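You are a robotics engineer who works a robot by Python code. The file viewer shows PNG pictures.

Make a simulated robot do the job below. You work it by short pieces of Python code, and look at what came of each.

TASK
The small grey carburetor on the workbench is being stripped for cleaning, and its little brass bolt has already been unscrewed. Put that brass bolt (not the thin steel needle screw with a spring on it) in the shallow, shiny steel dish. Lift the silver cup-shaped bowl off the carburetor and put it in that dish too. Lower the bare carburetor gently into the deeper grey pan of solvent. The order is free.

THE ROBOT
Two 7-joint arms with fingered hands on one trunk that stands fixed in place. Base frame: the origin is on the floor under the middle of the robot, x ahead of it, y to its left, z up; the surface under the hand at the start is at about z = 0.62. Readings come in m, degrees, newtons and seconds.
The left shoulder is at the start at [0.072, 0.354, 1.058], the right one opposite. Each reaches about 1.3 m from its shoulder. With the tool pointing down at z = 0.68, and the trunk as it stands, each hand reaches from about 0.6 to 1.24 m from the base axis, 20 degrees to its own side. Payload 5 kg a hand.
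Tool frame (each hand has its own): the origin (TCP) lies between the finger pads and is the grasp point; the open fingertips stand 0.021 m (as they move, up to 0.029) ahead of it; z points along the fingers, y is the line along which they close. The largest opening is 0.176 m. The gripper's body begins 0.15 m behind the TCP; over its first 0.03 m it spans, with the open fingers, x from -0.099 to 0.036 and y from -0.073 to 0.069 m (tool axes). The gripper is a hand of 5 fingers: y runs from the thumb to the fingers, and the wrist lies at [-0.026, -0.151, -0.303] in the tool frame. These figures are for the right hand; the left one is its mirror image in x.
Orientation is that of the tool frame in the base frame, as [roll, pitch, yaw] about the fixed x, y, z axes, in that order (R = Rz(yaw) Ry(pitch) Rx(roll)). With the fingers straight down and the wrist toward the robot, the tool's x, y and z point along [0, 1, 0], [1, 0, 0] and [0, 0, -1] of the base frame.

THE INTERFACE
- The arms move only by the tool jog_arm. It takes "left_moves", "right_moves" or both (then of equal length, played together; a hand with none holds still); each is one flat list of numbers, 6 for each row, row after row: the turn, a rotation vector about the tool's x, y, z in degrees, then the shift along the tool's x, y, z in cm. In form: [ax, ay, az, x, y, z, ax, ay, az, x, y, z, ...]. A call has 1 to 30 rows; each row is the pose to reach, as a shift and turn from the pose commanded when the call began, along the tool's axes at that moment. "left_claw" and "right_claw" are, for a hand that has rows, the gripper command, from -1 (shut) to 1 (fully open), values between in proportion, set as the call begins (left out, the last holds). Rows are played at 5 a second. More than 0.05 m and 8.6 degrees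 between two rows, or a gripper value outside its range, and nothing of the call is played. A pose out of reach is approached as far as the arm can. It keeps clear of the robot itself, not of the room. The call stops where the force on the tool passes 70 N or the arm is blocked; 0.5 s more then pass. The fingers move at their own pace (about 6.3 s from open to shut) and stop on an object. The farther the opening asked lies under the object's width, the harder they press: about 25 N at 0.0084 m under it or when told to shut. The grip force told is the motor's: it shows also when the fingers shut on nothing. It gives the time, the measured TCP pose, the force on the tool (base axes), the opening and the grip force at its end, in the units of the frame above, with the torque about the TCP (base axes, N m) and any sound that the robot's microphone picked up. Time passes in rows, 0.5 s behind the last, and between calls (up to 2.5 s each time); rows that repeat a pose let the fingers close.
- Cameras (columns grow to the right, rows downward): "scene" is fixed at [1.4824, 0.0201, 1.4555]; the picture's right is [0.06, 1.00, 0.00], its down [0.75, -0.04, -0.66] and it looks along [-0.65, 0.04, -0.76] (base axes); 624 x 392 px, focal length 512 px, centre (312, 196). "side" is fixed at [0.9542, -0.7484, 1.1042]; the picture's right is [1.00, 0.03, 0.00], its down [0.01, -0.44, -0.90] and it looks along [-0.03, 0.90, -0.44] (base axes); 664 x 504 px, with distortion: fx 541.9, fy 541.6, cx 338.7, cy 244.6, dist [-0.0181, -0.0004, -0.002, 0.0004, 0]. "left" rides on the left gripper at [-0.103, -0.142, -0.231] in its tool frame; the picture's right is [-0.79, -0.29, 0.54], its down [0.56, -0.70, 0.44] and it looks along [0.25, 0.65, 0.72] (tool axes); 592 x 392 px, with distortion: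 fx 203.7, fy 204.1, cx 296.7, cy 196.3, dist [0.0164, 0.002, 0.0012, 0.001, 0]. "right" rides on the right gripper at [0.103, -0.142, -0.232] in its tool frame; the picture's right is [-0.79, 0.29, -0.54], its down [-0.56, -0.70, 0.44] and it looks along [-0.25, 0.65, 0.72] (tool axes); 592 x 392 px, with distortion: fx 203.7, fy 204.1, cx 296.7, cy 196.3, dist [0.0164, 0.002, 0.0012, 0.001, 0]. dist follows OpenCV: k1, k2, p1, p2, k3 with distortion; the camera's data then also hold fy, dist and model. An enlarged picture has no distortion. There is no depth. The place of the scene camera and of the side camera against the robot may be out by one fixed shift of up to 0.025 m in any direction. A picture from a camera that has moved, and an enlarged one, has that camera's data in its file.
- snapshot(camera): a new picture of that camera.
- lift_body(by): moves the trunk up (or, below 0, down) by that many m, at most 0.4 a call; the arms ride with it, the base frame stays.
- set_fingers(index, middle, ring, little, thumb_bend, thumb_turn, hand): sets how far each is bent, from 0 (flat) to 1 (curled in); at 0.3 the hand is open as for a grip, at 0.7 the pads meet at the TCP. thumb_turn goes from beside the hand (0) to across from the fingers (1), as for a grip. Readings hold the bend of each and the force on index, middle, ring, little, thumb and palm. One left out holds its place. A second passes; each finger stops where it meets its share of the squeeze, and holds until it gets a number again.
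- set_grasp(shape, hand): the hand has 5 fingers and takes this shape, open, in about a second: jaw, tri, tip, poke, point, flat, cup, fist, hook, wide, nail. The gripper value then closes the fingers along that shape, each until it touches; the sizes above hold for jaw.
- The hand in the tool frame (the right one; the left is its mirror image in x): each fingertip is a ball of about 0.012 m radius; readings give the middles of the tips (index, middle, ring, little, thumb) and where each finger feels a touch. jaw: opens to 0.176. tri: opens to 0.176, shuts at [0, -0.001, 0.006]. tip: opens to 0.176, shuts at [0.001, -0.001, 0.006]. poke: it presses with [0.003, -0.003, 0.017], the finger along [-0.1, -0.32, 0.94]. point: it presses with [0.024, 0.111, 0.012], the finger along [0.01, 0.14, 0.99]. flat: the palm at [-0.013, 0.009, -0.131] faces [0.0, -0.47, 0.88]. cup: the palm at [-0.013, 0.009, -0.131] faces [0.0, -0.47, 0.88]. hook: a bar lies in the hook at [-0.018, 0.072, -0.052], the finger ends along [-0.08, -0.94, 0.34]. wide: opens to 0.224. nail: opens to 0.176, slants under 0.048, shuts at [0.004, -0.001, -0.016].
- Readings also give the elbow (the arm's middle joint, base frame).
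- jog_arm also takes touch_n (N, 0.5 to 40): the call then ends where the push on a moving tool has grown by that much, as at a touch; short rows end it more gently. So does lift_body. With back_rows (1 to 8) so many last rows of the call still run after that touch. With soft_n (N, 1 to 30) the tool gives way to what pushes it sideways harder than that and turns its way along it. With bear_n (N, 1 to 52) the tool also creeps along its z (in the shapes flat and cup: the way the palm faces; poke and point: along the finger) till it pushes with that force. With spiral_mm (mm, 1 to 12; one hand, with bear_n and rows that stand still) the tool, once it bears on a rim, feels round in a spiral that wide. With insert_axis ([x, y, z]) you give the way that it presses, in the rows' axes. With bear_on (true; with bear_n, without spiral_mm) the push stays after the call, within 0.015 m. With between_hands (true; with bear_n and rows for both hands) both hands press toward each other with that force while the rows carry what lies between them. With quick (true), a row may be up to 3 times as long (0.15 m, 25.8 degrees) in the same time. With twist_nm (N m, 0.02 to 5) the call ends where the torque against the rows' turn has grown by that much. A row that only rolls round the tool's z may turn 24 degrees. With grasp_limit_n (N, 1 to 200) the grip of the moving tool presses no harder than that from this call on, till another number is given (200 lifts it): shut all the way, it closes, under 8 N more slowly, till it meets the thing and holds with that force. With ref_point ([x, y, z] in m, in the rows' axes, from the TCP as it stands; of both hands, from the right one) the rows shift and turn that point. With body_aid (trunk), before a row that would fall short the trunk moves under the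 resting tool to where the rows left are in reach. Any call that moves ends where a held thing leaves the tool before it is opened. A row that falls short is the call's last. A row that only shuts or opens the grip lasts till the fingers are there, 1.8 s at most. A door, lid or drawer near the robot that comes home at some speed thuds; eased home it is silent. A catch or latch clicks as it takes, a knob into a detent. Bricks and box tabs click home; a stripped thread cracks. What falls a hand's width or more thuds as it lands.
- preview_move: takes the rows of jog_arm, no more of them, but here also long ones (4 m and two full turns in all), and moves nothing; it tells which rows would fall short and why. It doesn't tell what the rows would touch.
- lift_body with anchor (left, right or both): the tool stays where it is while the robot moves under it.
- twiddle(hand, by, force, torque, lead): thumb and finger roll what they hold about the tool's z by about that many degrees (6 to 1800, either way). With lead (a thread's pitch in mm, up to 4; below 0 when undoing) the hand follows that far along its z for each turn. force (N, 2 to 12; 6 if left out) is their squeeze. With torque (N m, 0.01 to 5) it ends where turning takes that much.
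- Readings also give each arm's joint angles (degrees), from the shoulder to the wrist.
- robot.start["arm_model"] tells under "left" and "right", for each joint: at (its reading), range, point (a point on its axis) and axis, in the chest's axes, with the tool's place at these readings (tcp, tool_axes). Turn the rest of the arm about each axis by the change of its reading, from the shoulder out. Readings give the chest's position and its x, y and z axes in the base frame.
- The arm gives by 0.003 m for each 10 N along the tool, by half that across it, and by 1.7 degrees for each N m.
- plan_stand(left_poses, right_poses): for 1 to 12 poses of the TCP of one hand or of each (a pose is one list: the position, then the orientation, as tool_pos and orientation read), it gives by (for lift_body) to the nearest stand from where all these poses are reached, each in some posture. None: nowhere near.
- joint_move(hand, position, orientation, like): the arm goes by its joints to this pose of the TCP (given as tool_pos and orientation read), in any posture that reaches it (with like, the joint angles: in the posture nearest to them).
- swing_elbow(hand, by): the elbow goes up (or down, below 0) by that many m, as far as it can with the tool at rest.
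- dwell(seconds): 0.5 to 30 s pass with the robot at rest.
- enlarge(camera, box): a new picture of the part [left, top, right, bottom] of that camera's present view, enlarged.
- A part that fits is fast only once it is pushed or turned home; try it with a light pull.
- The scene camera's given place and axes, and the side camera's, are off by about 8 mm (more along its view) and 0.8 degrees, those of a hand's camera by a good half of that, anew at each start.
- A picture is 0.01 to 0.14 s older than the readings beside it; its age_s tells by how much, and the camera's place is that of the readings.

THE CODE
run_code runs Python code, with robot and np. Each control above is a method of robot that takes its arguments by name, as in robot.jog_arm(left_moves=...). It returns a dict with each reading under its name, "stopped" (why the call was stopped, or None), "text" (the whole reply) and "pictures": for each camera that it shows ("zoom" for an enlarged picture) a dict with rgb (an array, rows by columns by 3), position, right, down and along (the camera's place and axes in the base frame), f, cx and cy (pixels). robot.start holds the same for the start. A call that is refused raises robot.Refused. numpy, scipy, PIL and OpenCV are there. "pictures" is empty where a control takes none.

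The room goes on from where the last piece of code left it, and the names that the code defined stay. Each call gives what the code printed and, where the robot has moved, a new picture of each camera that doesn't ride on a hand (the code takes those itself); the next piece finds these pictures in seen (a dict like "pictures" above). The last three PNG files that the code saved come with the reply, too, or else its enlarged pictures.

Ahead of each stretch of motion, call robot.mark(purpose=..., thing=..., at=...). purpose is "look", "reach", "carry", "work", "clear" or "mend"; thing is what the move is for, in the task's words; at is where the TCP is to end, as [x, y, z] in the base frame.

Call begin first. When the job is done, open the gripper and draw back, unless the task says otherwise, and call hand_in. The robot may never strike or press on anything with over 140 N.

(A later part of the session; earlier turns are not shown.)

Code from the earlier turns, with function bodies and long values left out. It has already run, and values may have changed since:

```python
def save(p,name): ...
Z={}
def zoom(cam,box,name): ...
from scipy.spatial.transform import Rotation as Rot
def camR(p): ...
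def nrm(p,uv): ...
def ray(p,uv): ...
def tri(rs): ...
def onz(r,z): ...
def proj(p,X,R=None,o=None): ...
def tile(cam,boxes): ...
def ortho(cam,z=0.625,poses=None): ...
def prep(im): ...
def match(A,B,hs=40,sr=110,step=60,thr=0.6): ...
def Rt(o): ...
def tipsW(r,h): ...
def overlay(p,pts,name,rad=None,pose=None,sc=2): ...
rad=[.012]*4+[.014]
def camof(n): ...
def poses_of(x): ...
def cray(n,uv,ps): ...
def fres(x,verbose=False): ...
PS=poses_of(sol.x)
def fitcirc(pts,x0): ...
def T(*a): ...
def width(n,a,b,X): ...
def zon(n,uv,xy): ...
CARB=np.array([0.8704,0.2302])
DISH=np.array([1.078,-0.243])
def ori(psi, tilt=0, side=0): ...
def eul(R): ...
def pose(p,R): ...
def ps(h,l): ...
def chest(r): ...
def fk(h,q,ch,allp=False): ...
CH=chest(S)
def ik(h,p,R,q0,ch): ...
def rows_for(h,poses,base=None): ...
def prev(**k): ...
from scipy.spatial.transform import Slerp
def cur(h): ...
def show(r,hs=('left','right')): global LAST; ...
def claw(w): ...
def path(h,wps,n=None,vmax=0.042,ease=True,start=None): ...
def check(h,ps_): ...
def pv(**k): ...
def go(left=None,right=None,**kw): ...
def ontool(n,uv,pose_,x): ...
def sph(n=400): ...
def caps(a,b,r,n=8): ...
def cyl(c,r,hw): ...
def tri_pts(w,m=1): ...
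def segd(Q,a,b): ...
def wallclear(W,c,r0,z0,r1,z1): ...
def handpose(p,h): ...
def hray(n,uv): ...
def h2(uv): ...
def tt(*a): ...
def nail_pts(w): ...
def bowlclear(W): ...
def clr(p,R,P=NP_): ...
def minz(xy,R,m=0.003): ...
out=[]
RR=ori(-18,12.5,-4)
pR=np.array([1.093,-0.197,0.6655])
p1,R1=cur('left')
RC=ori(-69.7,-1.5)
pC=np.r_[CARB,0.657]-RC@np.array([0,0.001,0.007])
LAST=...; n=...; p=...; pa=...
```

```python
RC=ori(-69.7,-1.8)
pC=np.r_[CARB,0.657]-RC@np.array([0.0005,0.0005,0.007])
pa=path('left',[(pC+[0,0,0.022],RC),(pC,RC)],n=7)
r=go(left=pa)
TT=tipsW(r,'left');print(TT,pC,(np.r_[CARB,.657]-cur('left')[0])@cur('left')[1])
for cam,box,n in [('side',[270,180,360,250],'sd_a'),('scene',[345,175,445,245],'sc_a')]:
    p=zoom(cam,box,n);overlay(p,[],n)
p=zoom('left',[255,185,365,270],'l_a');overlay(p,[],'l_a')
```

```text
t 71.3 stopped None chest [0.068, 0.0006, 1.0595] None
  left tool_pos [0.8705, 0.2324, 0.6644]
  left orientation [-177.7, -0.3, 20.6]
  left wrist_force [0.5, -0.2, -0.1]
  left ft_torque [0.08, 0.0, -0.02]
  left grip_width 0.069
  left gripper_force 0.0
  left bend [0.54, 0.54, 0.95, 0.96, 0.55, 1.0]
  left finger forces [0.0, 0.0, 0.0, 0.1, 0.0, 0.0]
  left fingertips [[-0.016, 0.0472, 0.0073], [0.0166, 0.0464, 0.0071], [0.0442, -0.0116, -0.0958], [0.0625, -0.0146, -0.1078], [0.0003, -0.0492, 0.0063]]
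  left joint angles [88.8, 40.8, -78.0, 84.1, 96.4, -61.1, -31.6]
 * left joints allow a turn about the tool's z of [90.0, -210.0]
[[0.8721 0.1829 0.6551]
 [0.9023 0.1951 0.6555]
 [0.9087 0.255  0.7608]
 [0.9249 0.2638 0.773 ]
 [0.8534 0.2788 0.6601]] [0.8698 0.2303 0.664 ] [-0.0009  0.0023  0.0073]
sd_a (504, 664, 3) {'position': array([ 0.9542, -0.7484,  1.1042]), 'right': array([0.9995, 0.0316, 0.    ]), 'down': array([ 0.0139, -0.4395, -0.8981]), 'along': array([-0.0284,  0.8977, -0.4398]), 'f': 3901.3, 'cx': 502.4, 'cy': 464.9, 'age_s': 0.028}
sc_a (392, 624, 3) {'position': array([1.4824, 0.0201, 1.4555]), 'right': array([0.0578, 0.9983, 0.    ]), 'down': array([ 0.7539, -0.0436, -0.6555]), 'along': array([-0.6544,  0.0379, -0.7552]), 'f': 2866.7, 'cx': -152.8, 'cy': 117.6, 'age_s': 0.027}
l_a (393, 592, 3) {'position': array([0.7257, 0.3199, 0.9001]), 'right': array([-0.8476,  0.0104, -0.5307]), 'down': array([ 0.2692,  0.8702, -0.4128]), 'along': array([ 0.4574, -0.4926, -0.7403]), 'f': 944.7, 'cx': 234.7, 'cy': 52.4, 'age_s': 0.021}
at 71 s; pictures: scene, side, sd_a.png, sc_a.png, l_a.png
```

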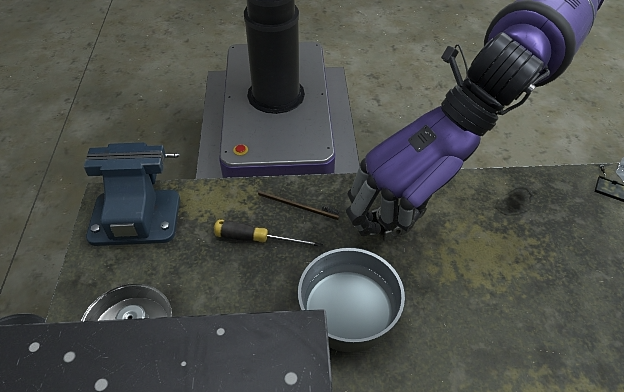

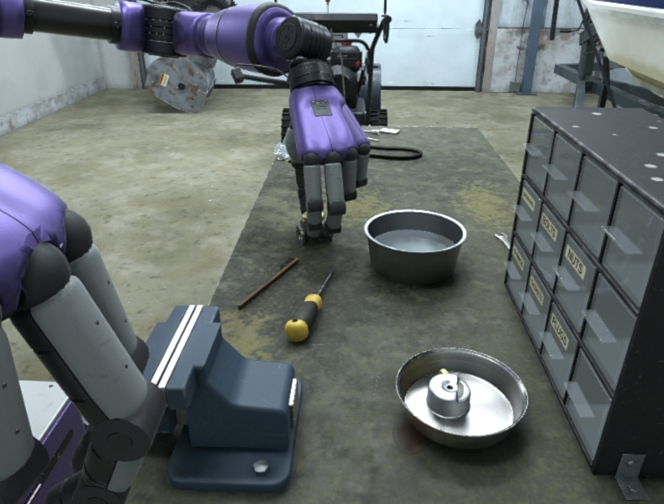

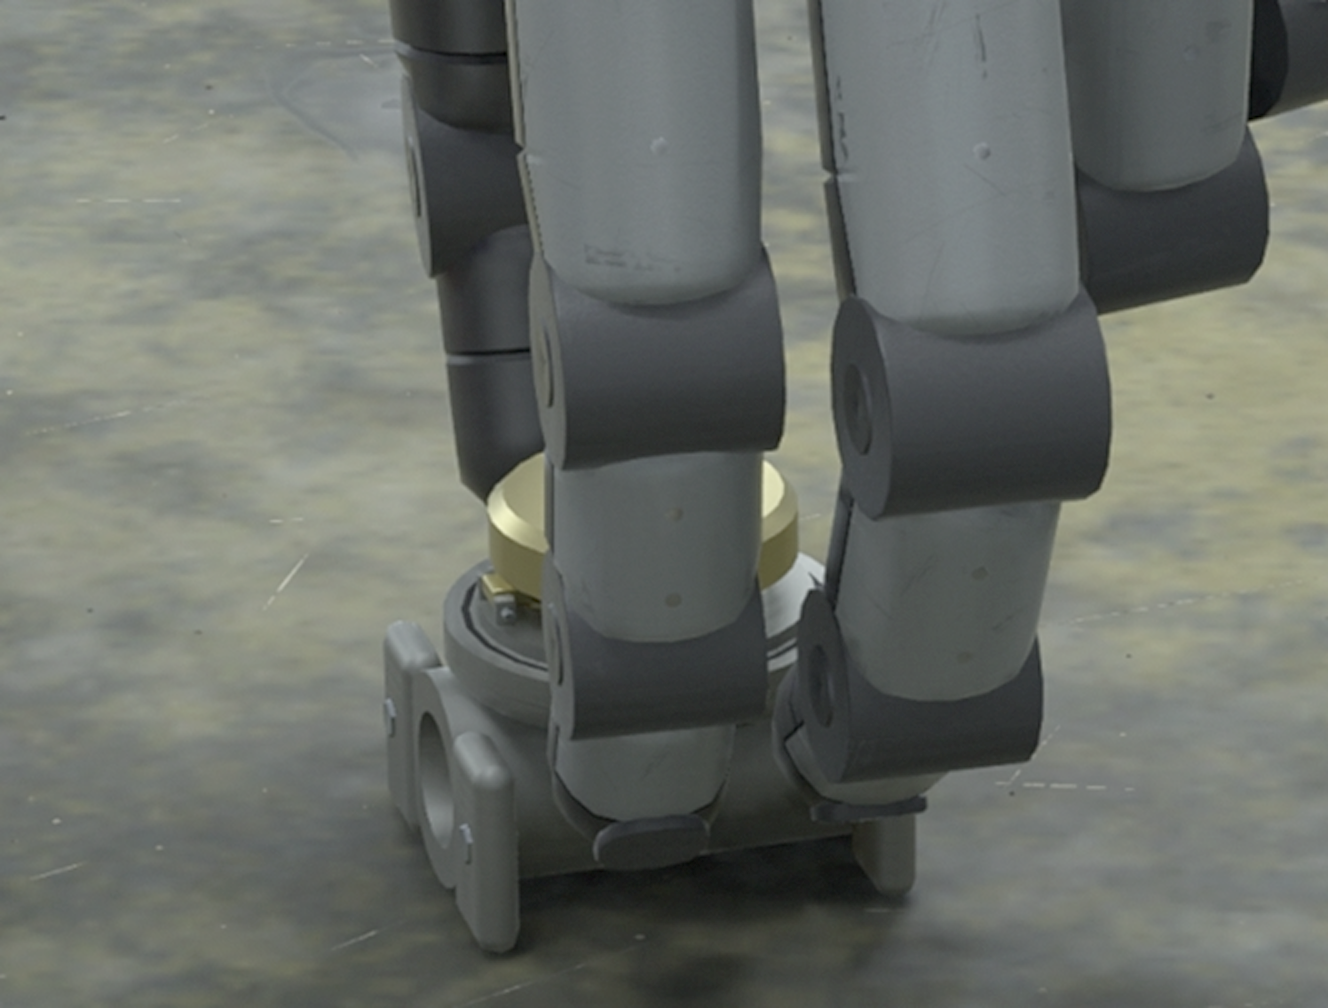

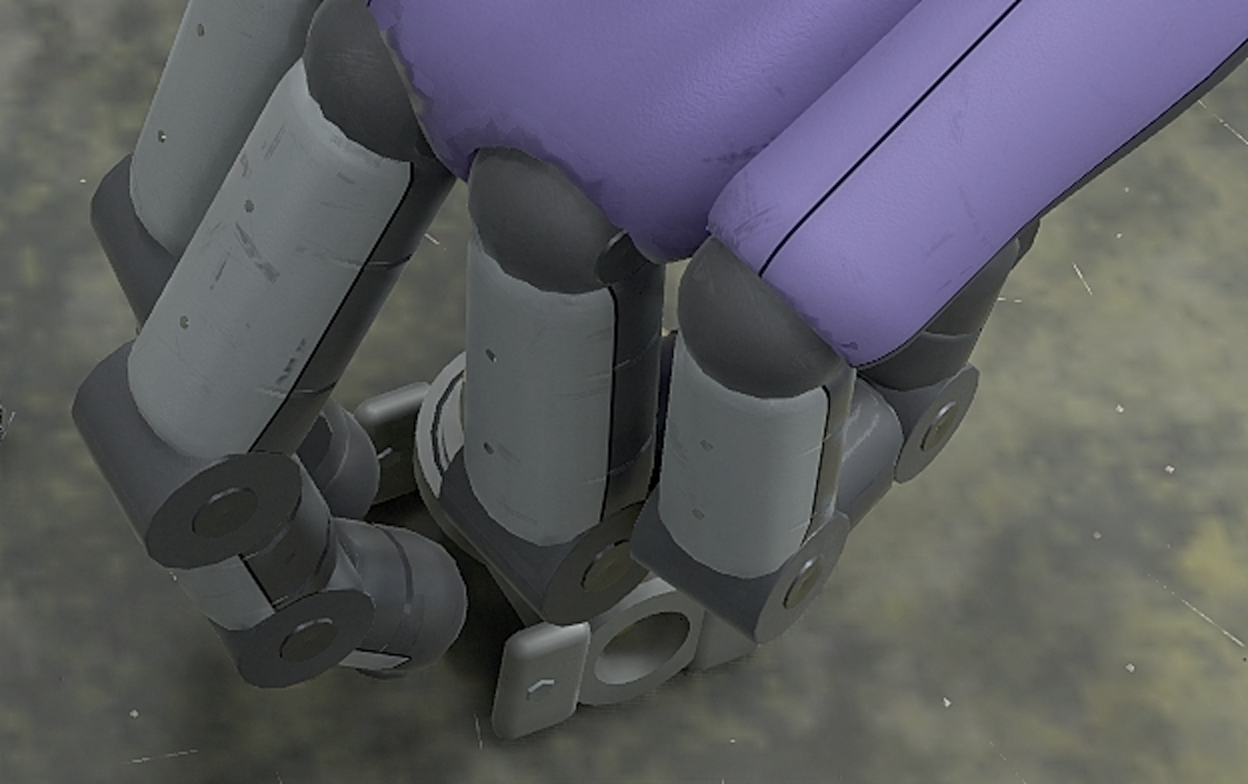

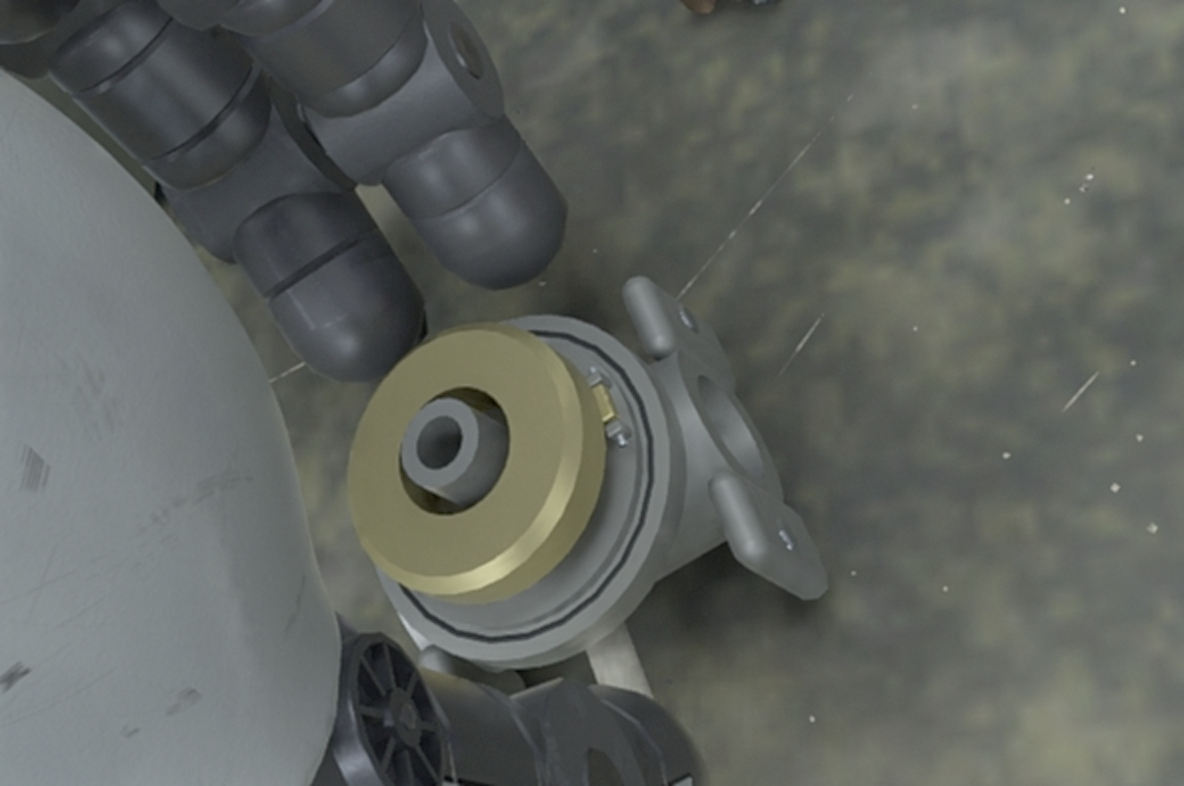

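```python
r=robot.jog_arm(left_moves=[0,0,0,-0.1,0.1,0.03],left_claw=-1,grasp_limit_n=10);show(r,['left'])
print(tipsW(r,'left'))
p=zoom('side',[270,180,360,250],'sd_a')
p=zoom('left',[255,185,365,270],'l_a')
```

```text
t 71.9 stopped None chest [0.0679, 0.0006, 1.0595] None
  left tool_pos [0.8709, 0.2318, 0.6642]
  left orientation [-177.7, -0.3, 20.6]
  left wrist_force [0.0, -0.5, 0.3]
  left ft_torque [0.1, 0.01, -0.02]
  left grip_width 0.0544
  left gripper_force 0.0
  left bend [0.57, 0.58, 0.95, 0.96, 0.58, 1.0]
  left finger forces [0.0, 0.0, 0.0, 0.1, 0.0, 0.0]
  left fingertips [[-0.0152, 0.0397, 0.0076], [0.0165, 0.0399, 0.0062], [0.0442, -0.0116, -0.0958], [0.0625, -0.0146, -0.1078], [0.0001, -0.0402, 0.0059]]
  left joint angles [88.8, 40.7, -78.0, 84.1, 96.3, -61.1, -31.4]
 * left joints allow a turn about the tool's z of [90.0, -210.0]
[[0.8706 0.1896 0.6549]
 [0.9003 0.2005 0.6565]
 [0.9091 0.2544 0.7606]
 [0.9253 0.2632 0.7728]
 [0.8568 0.2697 0.6599]]
sd_a (504, 664, 3) {'position': array([ 0.9542, -0.7484,  1.1042]), 'right': array([0.9995, 0.0316, 0.    ]), 'down': array([ 0.0139, -0.4395, -0.8981]), 'along': array([-0.0284,  0.8977, -0.4398]), 'f': 3901.3, 'cx': 502.4, 'cy': 464.9, 'age_s': 0.031}
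l_a (393, 592, 3) {'position': array([0.7255, 0.3182, 0.8995]), 'right': array([-0.846 ,  0.0122, -0.5331]), 'down': array([ 0.2714,  0.8704, -0.4107]), 'along': array([ 0.4589, -0.4922, -0.7397]), 'f': 944.7, 'cx': 234.7, 'cy': 52.4, 'age_s': 0.024}
at 72 s; pictures: scene, side, sd_a.png, l_a.png
```

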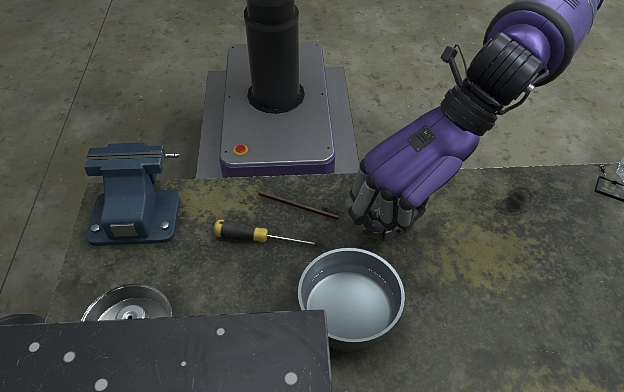

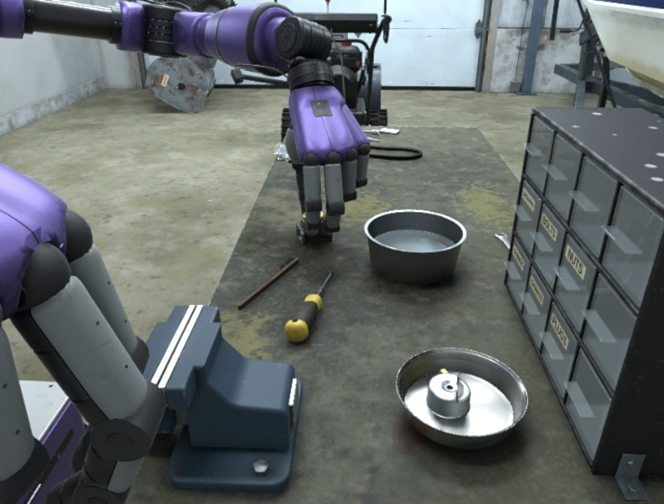

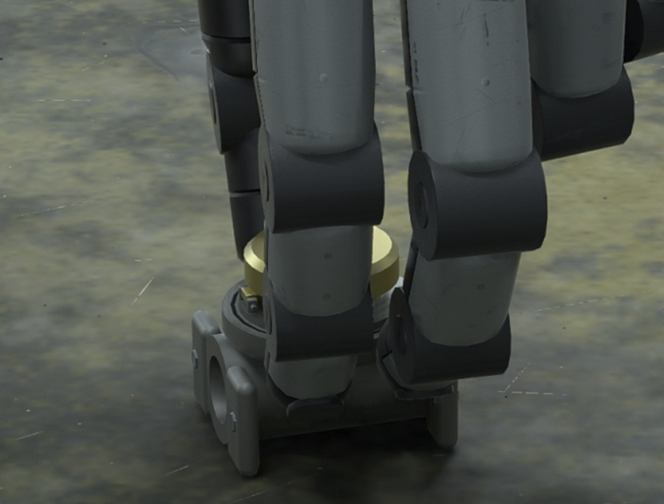

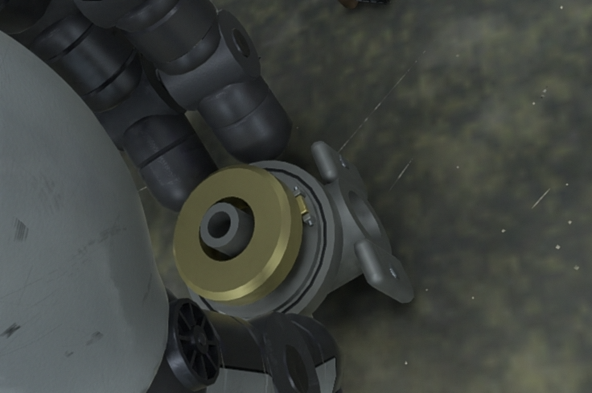

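```python
r=robot.dwell(seconds=0.5);show(r,['left'])
ff=r['left_finger forces']
gC=cur('left')
if ff[4]>6 and ff[0]>2 and ff[1]>2:
    robot.mark(purpose='carry',thing='bare carburetor',at=[1.05,0.131,0.677])
    p0,R0=cur('left')
    r=go(left=[(p0+[0,0,dz],R0) for dz in (0.002,0.007,0.015,0.025,0.035,0.042)])
p=zoom('side',[260,160,370,250],'sd_a')
p=zoom('left',[255,185,365,270],'l_a')
p=zoom('scene',[345,165,445,245],'sc_a')
```

```text
t 72.5 stopped None chest [0.0679, 0.0007, 1.0595] None
  left tool_pos [0.871, 0.232, 0.6643]
  left orientation [-177.7, -0.3, 20.7]
  left wrist_force [-1.1, 0.3, -0.9]
  left ft_torque [0.04, 0.05, 0.01]
  left grip_width 0.0475
  left gripper_force 9.9
  left bend [0.59, 0.6, 0.96, 0.97, 0.59, 1.0]
  left finger forces [2.1, 1.3, 0.0, 0.0, 4.0, 0.1]
  left fingertips [[-0.015, 0.0359, 0.0071], [0.0148, 0.0354, 0.0073], [0.0431, -0.0114, -0.0975], [0.0642, -0.0139, -0.1093], [-0.0002, -0.0377, 0.0047]]
  left joint angles [88.8, 40.7, -78.0, 84.1, 96.3, -61.1, -31.4]
 * left_mean force [0.04, -0.02, 0.35]
 * left_touch [[-0.0102, 0.0268, 0.0063], [0.01, 0.0258, 0.0075], None, None, [-0.0014, -0.0266, 0.0091]]
 * right_mean force [0.0, -0.02, 0.13]
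sd_a (504, 664, 3) {'position': array([ 0.9542, -0.7484,  1.1042]), 'right': array([0.9995, 0.0316, 0.    ]), 'down': array([ 0.0139, -0.4395, -0.8981]), 'along': array([-0.0284,  0.8977, -0.4398]), 'f': 3035.2, 'cx': 464.6, 'cy': 473.7, 'age_s': 0.044}
l_a (393, 592, 3) {'position': array([0.7255, 0.3183, 0.8995]), 'right': array([-0.846 ,  0.012 , -0.5331]), 'down': array([ 0.2711,  0.8706, -0.4107]), 'along': array([ 0.4591, -0.492 , -0.7397]), 'f': 944.7, 'cx': 234.7, 'cy': 52.4, 'age_s': 0.036}
sc_a (392, 624, 3) {'position': array([1.4824, 0.0201, 1.4555]), 'right': array([0.0578, 0.9983, 0.    ]), 'down': array([ 0.7539, -0.0436, -0.6555]), 'along': array([-0.6544,  0.0379, -0.7552]), 'f': 2508.4, 'cx': -94.7, 'cy': 151.9, 'age_s': 0.042}
at 72 s; pictures: scene, side, sd_a.png, l_a.png, sc_a.png
```

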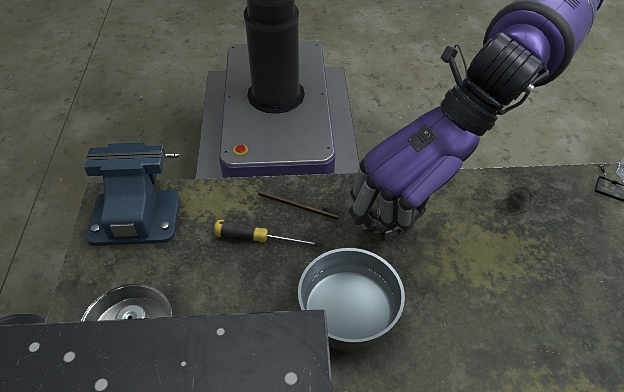

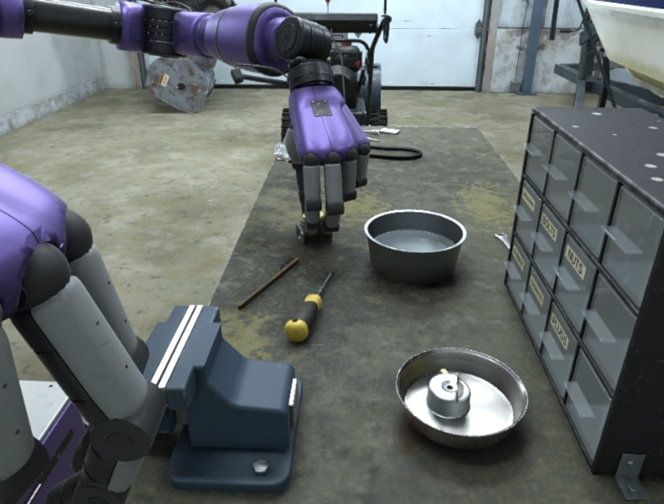

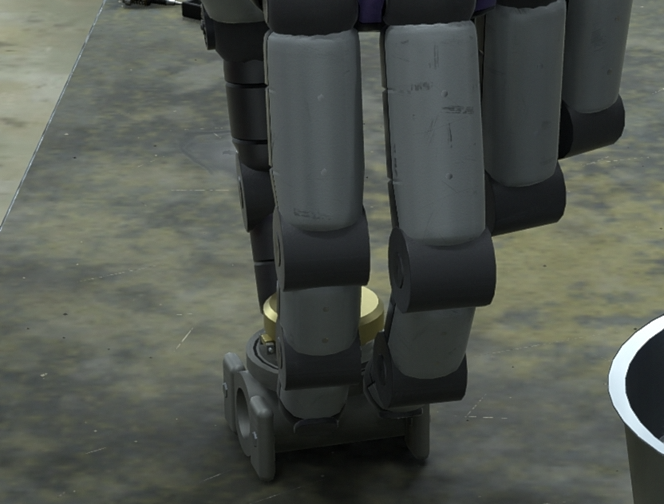

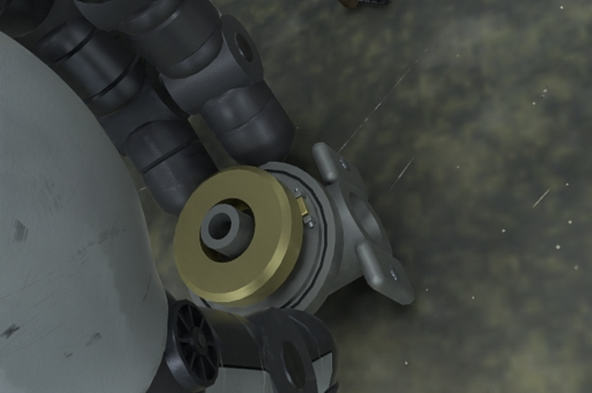

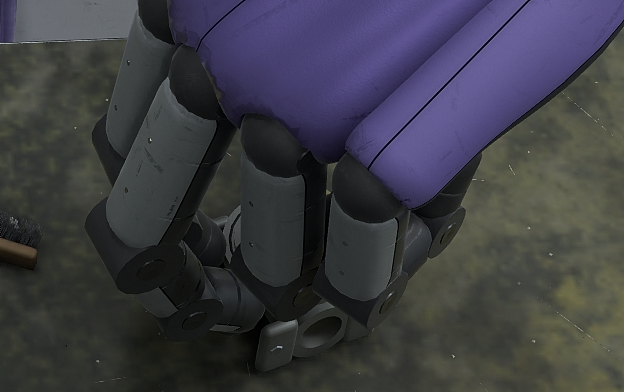

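```python
robot.mark(purpose='carry',thing='bare carburetor',at=[1.05,0.131,0.677])
p0,R0=cur('left')
r=go(left=[(p0+[0,0,dz],R0) for dz in (0.001,0.003,0.007,0.013,0.019,0.024)])
p=zoom('side',[260,160,370,250],'sd_a')
p=zoom('left',[255,185,365,270],'l_a')
p=zoom('scene',[345,165,445,245],'sc_a')
```

```text
t 74.2 stopped None chest [0.0681, 0.0007, 1.0594] None
  left tool_pos [0.8702, 0.2306, 0.6871]
  left orientation [-177.7, -0.3, 20.7]
  left wrist_force [-0.1, -0.5, -1.5]
  left ft_torque [0.0, 0.0, -0.01]
  left grip_width 0.0356
  left gripper_force 9.1
  left bend [0.62, 0.62, 1.0, 1.0, 0.62, 1.0]
  left finger forces [2.1, 1.7, 0.1, 0.1, 3.7, 0.0]
  left fingertips [[-0.0147, 0.0296, 0.0076], [0.0147, 0.0283, 0.0073], [0.0434, -0.0081, -0.1134], [0.0648, -0.0096, -0.124], [0.0, -0.0297, 0.0041]]
  left joint angles [89.9, 40.9, -77.1, 84.6, 96.6, -62.6, -30.6]
 * left_touch [[-0.0115, 0.0184, 0.0061], [0.01, 0.02, 0.0066], None, None, [-0.0007, -0.0172, 0.0043]]
 * left joints allow a turn about the tool's z of [90.0, -210.0]
sd_a (504, 664, 3) {'position': array([ 0.9542, -0.7484,  1.1042]), 'right': array([0.9995, 0.0316, 0.    ]), 'down': array([ 0.0139, -0.4395, -0.8981]), 'along': array([-0.0284,  0.8977, -0.4398]), 'f': 3035.2, 'cx': 464.6, 'cy': 473.7, 'age_s': 0.051}
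l_a (393, 592, 3) {'position': array([0.7261, 0.3184, 0.9225]), 'right': array([-0.8457,  0.0112, -0.5336]), 'down': array([ 0.2709,  0.8703, -0.4113]), 'along': array([ 0.4598, -0.4924, -0.7391]), 'f': 944.7, 'cx': 234.7, 'cy': 52.4, 'age_s': 0.043}
sc_a (392, 624, 3) {'position': array([1.4824, 0.0201, 1.4555]), 'right': array([0.0578, 0.9983, 0.    ]), 'down': array([ 0.7539, -0.0436, -0.6555]), 'along': array([-0.6544,  0.0379, -0.7552]), 'f': 2508.4, 'cx': -94.7, 'cy': 151.9, 'age_s': 0.016}
at 74 s; pictures: scene, side, sd_a.png, l_a.png, sc_a.png
```

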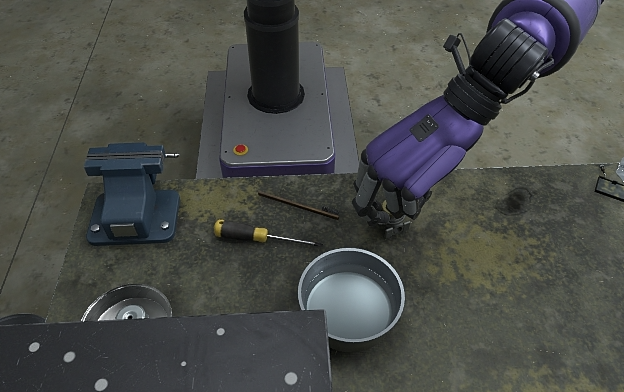

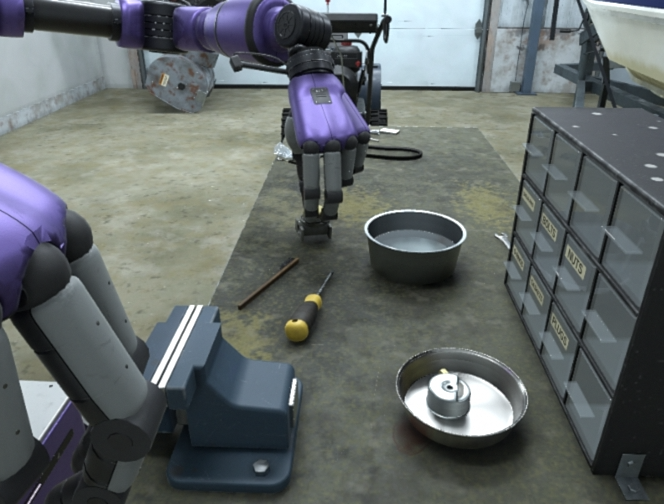

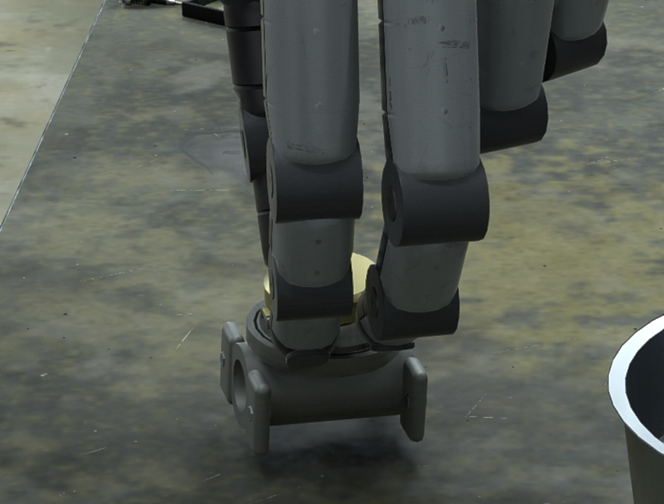

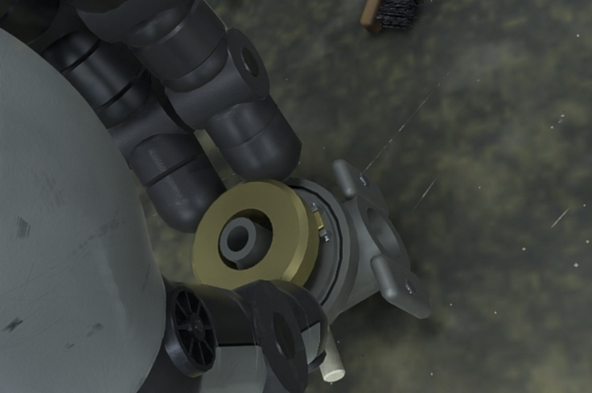

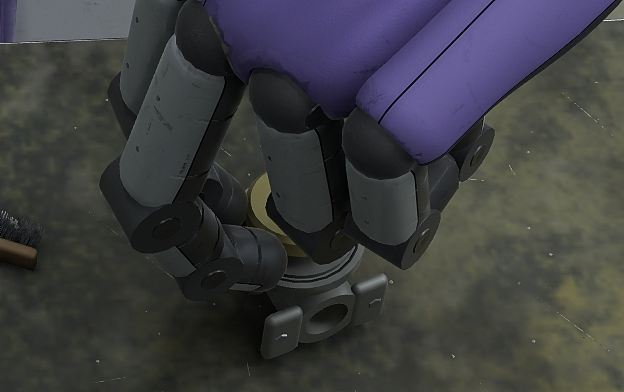

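```python
p0,R0=cur('left')
zoom('side',[275,185,355,245],'sd_c');zoom('left',[275,205,345,262],'l_c');zoom('scene',[360,190,430,240],'sc_c')
for n in ('sd_c','l_c','sc_c'): overlay(Z[n],[],n)
```

```text
sd_c (504, 664, 3) {'position': array([ 0.9542, -0.7484,  1.1042]), 'right': array([0.9995, 0.0316, 0.    ]), 'down': array([ 0.0139, -0.4395, -0.8981]), 'along': array([-0.0284,  0.8977, -0.4398]), 'f': 4494.6, 'cx': 528.7, 'cy': 497.7, 'age_s': 0.051}
l_c (393, 592, 3) {'position': array([0.7261, 0.3184, 0.9225]), 'right': array([-0.8457,  0.0112, -0.5336]), 'down': array([ 0.2709,  0.8703, -0.4113]), 'along': array([ 0.4598, -0.4924, -0.7391]), 'f': 1409.8, 'cx': 204.0, 'cy': -60.3, 'age_s': 0.043}
sc_c (392, 624, 3) {'position': array([1.4824, 0.0201, 1.4555]), 'right': array([0.0578, 0.9983, 0.    ]), 'down': array([ 0.7539, -0.0436, -0.6555]), 'along': array([-0.6544,  0.0379, -0.7552]), 'f': 4013.4, 'cx': -338.7, 'cy': 47.0, 'age_s': 0.016}
at 74 s; pictures: sd_c.png, l_c.png, sc_c.png
```

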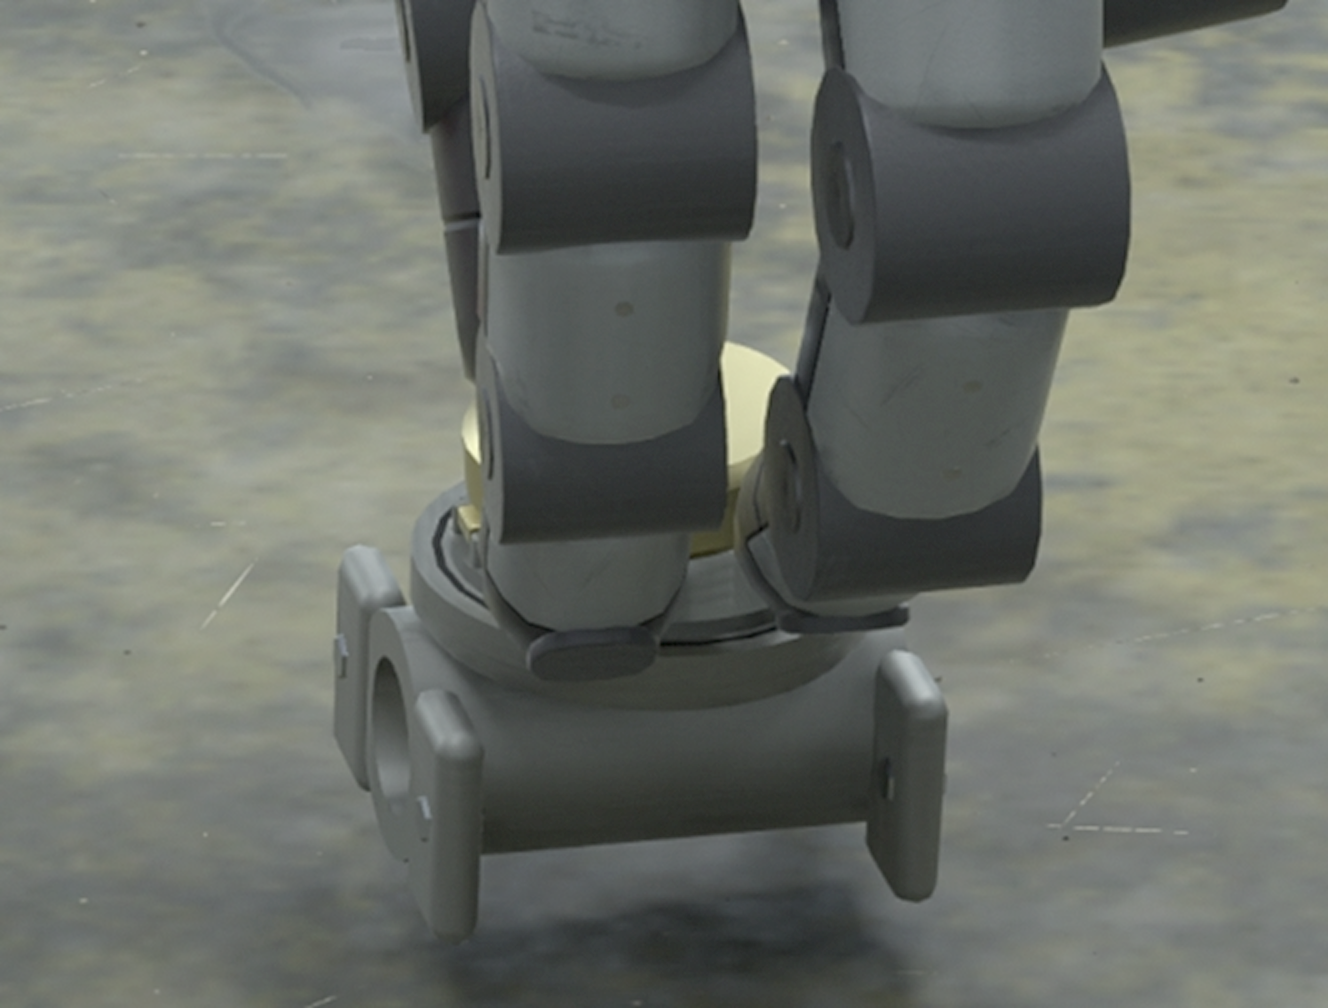

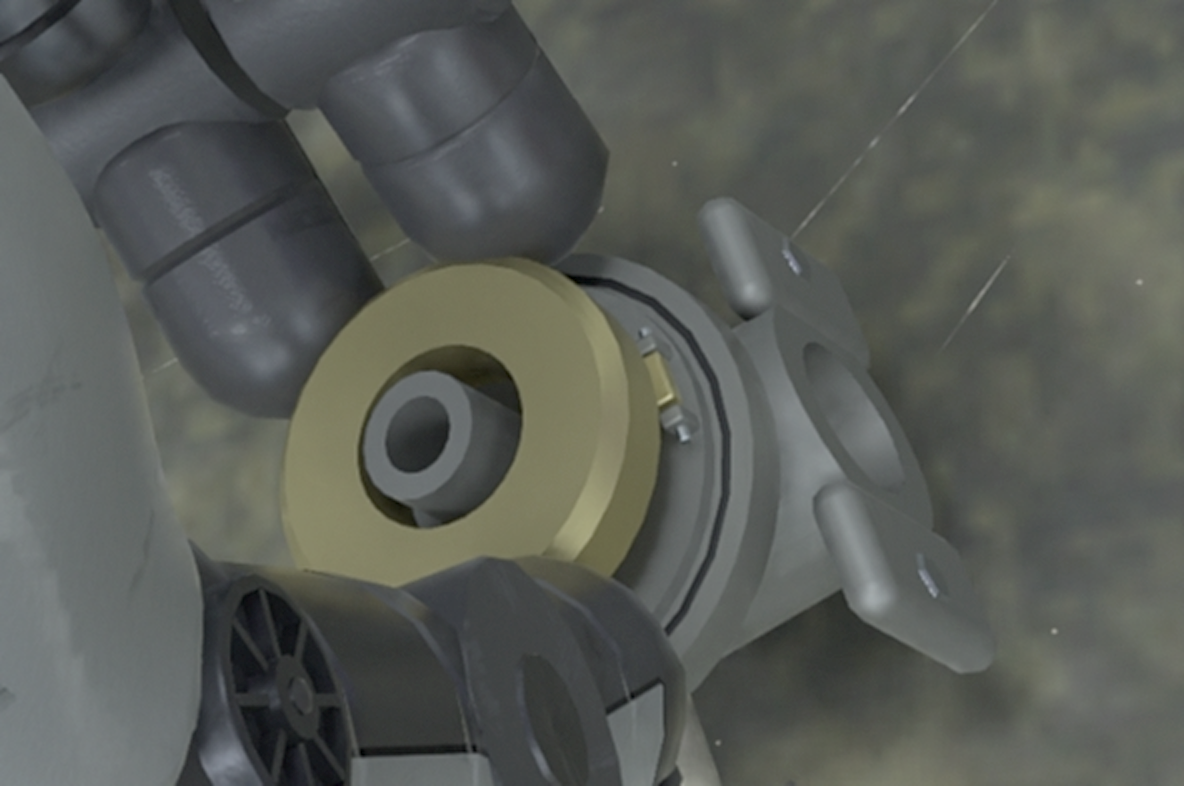

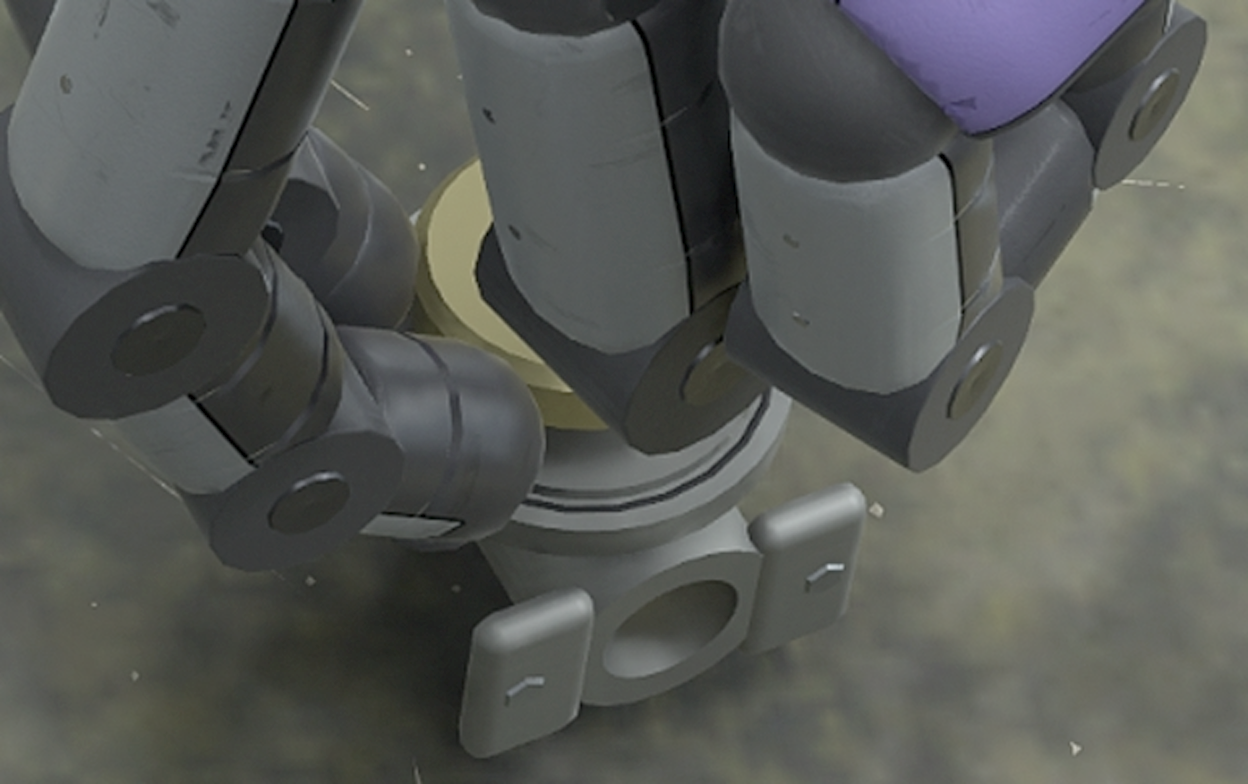

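```python
def tw(*a): return tri([(hray(n,h2(uv)) if n[0] in 'lr' else cray(n,h2(uv),PS)) for n,uv in a])
A=tw(('sd_c',(447,716)),('l_c',(733,255)));B=tw(('sd_c',(369,570)),('l_c',(851,549)));C=tw(('sd_c',(913,675)),('sc_c',(532,607)))
print(A,B,C)
old=np.array([[0.8503,0.2022,0.6471],[0.8373,0.2383,0.6473],[0.9031,0.2215,0.6476]]);new=np.array([A[0],B[0],C[0]])
Rr,_=Rot.align_vectors(new-new.mean(0),old-old.mean(0));print(np.degrees(Rr.as_rotvec()))
def tocarb(X): return Rr.inv().apply(X-new.mean(0))+old.mean(0)
TT=tipsW(LAST,'left');Q=tocarb(TT[[0,1,4]]);print(np.c_[np.linalg.norm(Q[:,:2]-CARB,axis=1),Q[:,2]])
feet=np.array([[0.8527,0.198,.62],[0.9054,0.2172,.62],[0.8348,0.2443,.62],[0.888,0.263,.62]])
F=Rr.apply(feet-old.mean(0))+new.mean(0);print(F)
print('float dia',width('sd_carb2',(231,225),(410,225),[.87,.23,.67]))
for v in (233,245,275): print(zon('sd_carb2',(321,v),[.872,.2302-(.0195 if v<240 else .021)]))
```

```text
(array([0.8494, 0.2047, 0.6556]), [0.4, 0.4]) (array([0.8369, 0.2406, 0.658 ]), [0.2, 0.2]) (array([0.9024, 0.223 , 0.6539]), [0.4, 0.4])
[ 2.4161  3.1708 -0.757 ]
[[0.0335 0.6709]
 [0.0313 0.6724]
 [0.0299 0.6739]]
[[0.8502 0.2014 0.6282]
 [0.9031 0.22   0.6261]
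 [0.833  0.2479 0.6312]
 [0.8864 0.2659 0.629 ]]
float dia 0.04192396621731178
[0.8722 0.2107 0.6744]
[0.8723 0.2092 0.6721]
[0.8722 0.2092 0.6645]
at 74 s; pictures: none, as the robot has not moved
```

```python
RC2=ori(-69.3,2.3)
cen=Rr.apply(np.r_[CARB,0.671]-old.mean(0))+new.mean(0);print(cen)
p0,R0=cur('left')
pS=np.r_[p0[:2],0.6786]
robot.mark(purpose='mend',thing='bare carburetor',at=[float(p0[0]),float(p0[1]),0.676])
sl=Slerp([0,1],Rot.from_matrix([R0,RC2]))
pa=[(p0+(pS-p0)*b,sl(a).as_matrix()) for a,b in ((.25,.15),(.6,.4),(.9,.65),(1,.85),(1,1))]
r=go(left=pa,touch_n=4)
print(tipsW(r,'left'))
p=zoom('side',[275,185,355,245],'sd_a')
p=zoom('left',[275,205,345,262],'l_a')
p=zoom('scene',[360,190,430,240],'sc_a')
```

```text
[0.8712 0.2312 0.6795]
t 75.5 stopped None chest [0.068, 0.0007, 1.0595] None
  left tool_pos [0.87, 0.2311, 0.68]
  left orientation [177.9, 0.0, 20.6]
  left wrist_force [0.4, 0.6, -1.4]
  left ft_torque [0.01, 0.0, 0.0]
  left grip_width 0.0332
  left gripper_force 10.0
  left bend [0.63, 0.63, 1.0, 1.0, 0.62, 1.0]
  left finger forces [4.6, 3.0, 0.1, 0.0, 7.4, 0.0]
  left fingertips [[-0.0148, 0.0277, 0.0069], [0.0162, 0.0282, 0.0054], [0.0438, -0.0085, -0.1152], [0.0648, -0.0096, -0.124], [-0.0004, -0.0287, 0.0046]]
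  left joint angles [87.0, 42.6, -75.1, 85.4, 98.7, -59.3, -33.6]
 * left_touch [[-0.0115, 0.0188, 0.007], [0.0094, 0.0191, 0.0063], None, None, [-0.0006, -0.017, 0.0047]]
 * left joints allow a turn about the tool's z of [130.0, -200.0]
[[0.866  0.1997 0.6741]
 [0.8951 0.2102 0.6756]
 [0.9065 0.2584 0.7948]
 [0.9257 0.2671 0.8036]
 [0.8596 0.2576 0.6744]]
sd_a (504, 664, 3) {'position': array([ 0.9542, -0.7484,  1.1042]), 'right': array([0.9995, 0.0316, 0.    ]), 'down': array([ 0.0139, -0.4395, -0.8981]), 'along': array([-0.0284,  0.8977, -0.4398]), 'f': 4494.6, 'cx': 528.7, 'cy': 497.7, 'age_s': 0.04}
l_a (393, 592, 3) {'position': array([0.7203, 0.3351, 0.9049]), 'right': array([-0.8358, -0.0276, -0.5483]), 'down': array([ 0.2796,  0.8381, -0.4684]), 'along': array([ 0.4724, -0.5448, -0.6928]), 'f': 1409.8, 'cx': 204.0, 'cy': -60.3, 'age_s': 0.033}
sc_a (392, 624, 3) {'position': array([1.4824, 0.0201, 1.4555]), 'right': array([0.0578, 0.9983, 0.    ]), 'down': array([ 0.7539, -0.0436, -0.6555]), 'along': array([-0.6544,  0.0379, -0.7552]), 'f': 4013.4, 'cx': -338.7, 'cy': 47.0, 'age_s': 0.039}
at 76 s; pictures: scene, side, sd_a.png, l_a.png, sc_a.png
```

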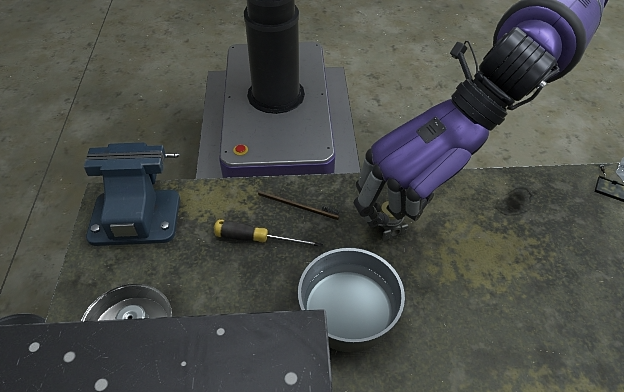

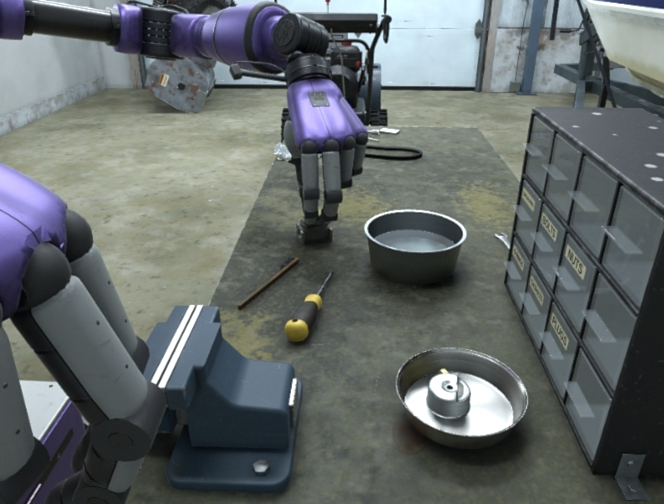

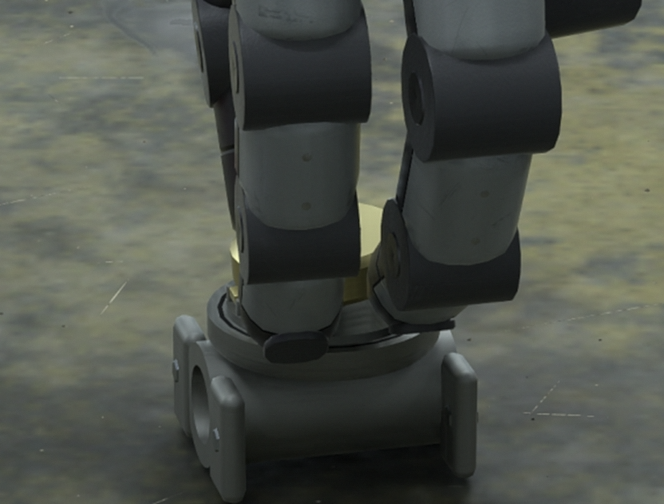

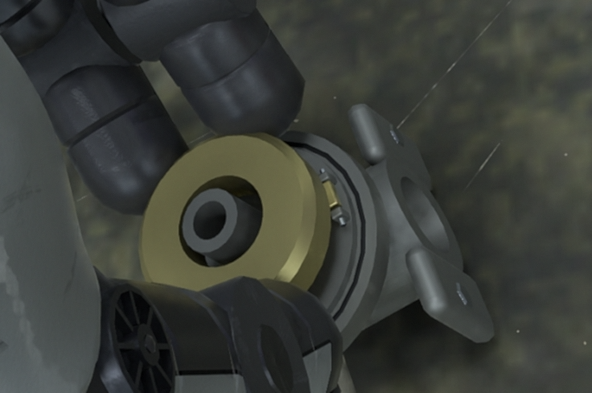

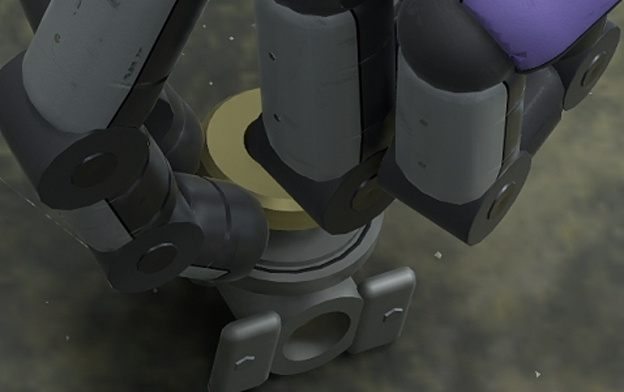

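```python
p0,R0=cur('left')
r=go(left=[(p0+[0,0,dz],R0) for dz in (-0.0015,-0.002,-0.003,-0.0048)],left_claw=claw(0.043))
print(tipsW(r,'left'))
r=robot.jog_arm(left_moves=[0.]*6,left_claw=-1,grasp_limit_n=9);show(r,['left'])
print(tipsW(r,'left'))
p=zoom('side',[275,190,355,250],'sd_a')
p=zoom('left',[275,205,345,262],'l_a')
p=zoom('scene',[360,190,430,240],'sc_a')
```

```text
t 76.8 stopped None chest [0.0679, 0.0007, 1.0595] None
  left tool_pos [0.8703, 0.231, 0.6749]
  left orientation [178.0, 0.1, 20.6]
  left wrist_force [0.6, -1.0, -0.6]
  left ft_torque [-0.01, -0.01, -0.01]
  left grip_width 0.0436
  left gripper_force 0.0
  left bend [0.6, 0.61, 0.98, 0.99, 0.6, 1.0]
  left finger forces [0.1, 0.0, 0.0, 0.0, 0.1, 0.0]
  left fingertips [[-0.0154, 0.0344, 0.0073], [0.0153, 0.0324, 0.0063], [0.0439, -0.011, -0.1042], [0.0654, -0.0129, -0.1144], [-0.0001, -0.0351, 0.0047]]
  left joint angles [86.7, 42.5, -75.0, 85.2, 98.6, -59.2, -33.9]
 * left joints allow a turn about the tool's z of [120.0, -200.0]
[[0.8681 0.1932 0.6688]
 [0.8961 0.2059 0.6697]
 [0.9064 0.2602 0.7786]
 [0.9258 0.2699 0.7887]
 [0.8579 0.2636 0.669 ]]
t 78.1 stopped None chest [0.0678, 0.0006, 1.0595] None
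  left tool_pos [0.8705, 0.2311, 0.6753]
  left orientation [177.9, 0.0, 20.6]
  left wrist_force [-0.6, -0.7, 0.7]
  left ft_torque [-0.01, -0.05, 0.0]
  left grip_width 0.0318
  left gripper_force 6.1
  left bend [0.63, 0.62, 0.98, 0.99, 0.62, 1.0]
  left finger forces [3.5, 4.4, 0.0, 0.1, 8.0, 0.0]
  left fingertips [[-0.0153, 0.0259, 0.0069], [0.0156, 0.0307, 0.0067], [0.0441, -0.0123, -0.1044], [0.0634, -0.0135, -0.1163], [0.0, -0.0307, 0.005]]
  left joint angles [86.7, 42.5, -75.0, 85.3, 98.5, -59.1, -33.8]
 * left_mean force [-0.27, -0.27, 0.94]
 * left_touch [[-0.0109, 0.017, 0.0071], [0.0081, 0.025, 0.0212], None, None, [-0.0002, -0.0216, 0.0072]]
 * right_mean force [0.09, 0.03, 0.17]
 * left joints allow a turn about the tool's z of [120.0, -200.0]
[[0.8654 0.2013 0.6694]
 [0.896  0.2076 0.6697]
 [0.9061 0.2617 0.7792]
 [0.9236 0.27   0.791 ]
 [0.8598 0.2596 0.6692]]
sd_a (504, 664, 3) {'position': array([ 0.9542, -0.7484,  1.1042]), 'right': array([0.9995, 0.0316, 0.    ]), 'down': array([ 0.0139, -0.4395, -0.8981]), 'along': array([-0.0284,  0.8977, -0.4398]), 'f': 4494.6, 'cx': 528.7, 'cy': 455.9, 'age_s': 0.025}
l_a (393, 592, 3) {'position': array([0.7207, 0.3337, 0.8999]), 'right': array([-0.8348, -0.0266, -0.5499]), 'down': array([ 0.2816,  0.8377, -0.4679]), 'along': array([ 0.4731, -0.5454, -0.6919]), 'f': 1409.8, 'cx': 204.0, 'cy': -60.3, 'age_s': 0.018}
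sc_a (392, 624, 3) {'position': array([1.4824, 0.0201, 1.4555]), 'right': array([0.0578, 0.9983, 0.    ]), 'down': array([ 0.7539, -0.0436, -0.6555]), 'along': array([-0.6544,  0.0379, -0.7552]), 'f': 4013.4, 'cx': -338.7, 'cy': 47.0, 'age_s': 0.024}
at 78 s; pictures: scene, side, sd_a.png, l_a.png, sc_a.png
```

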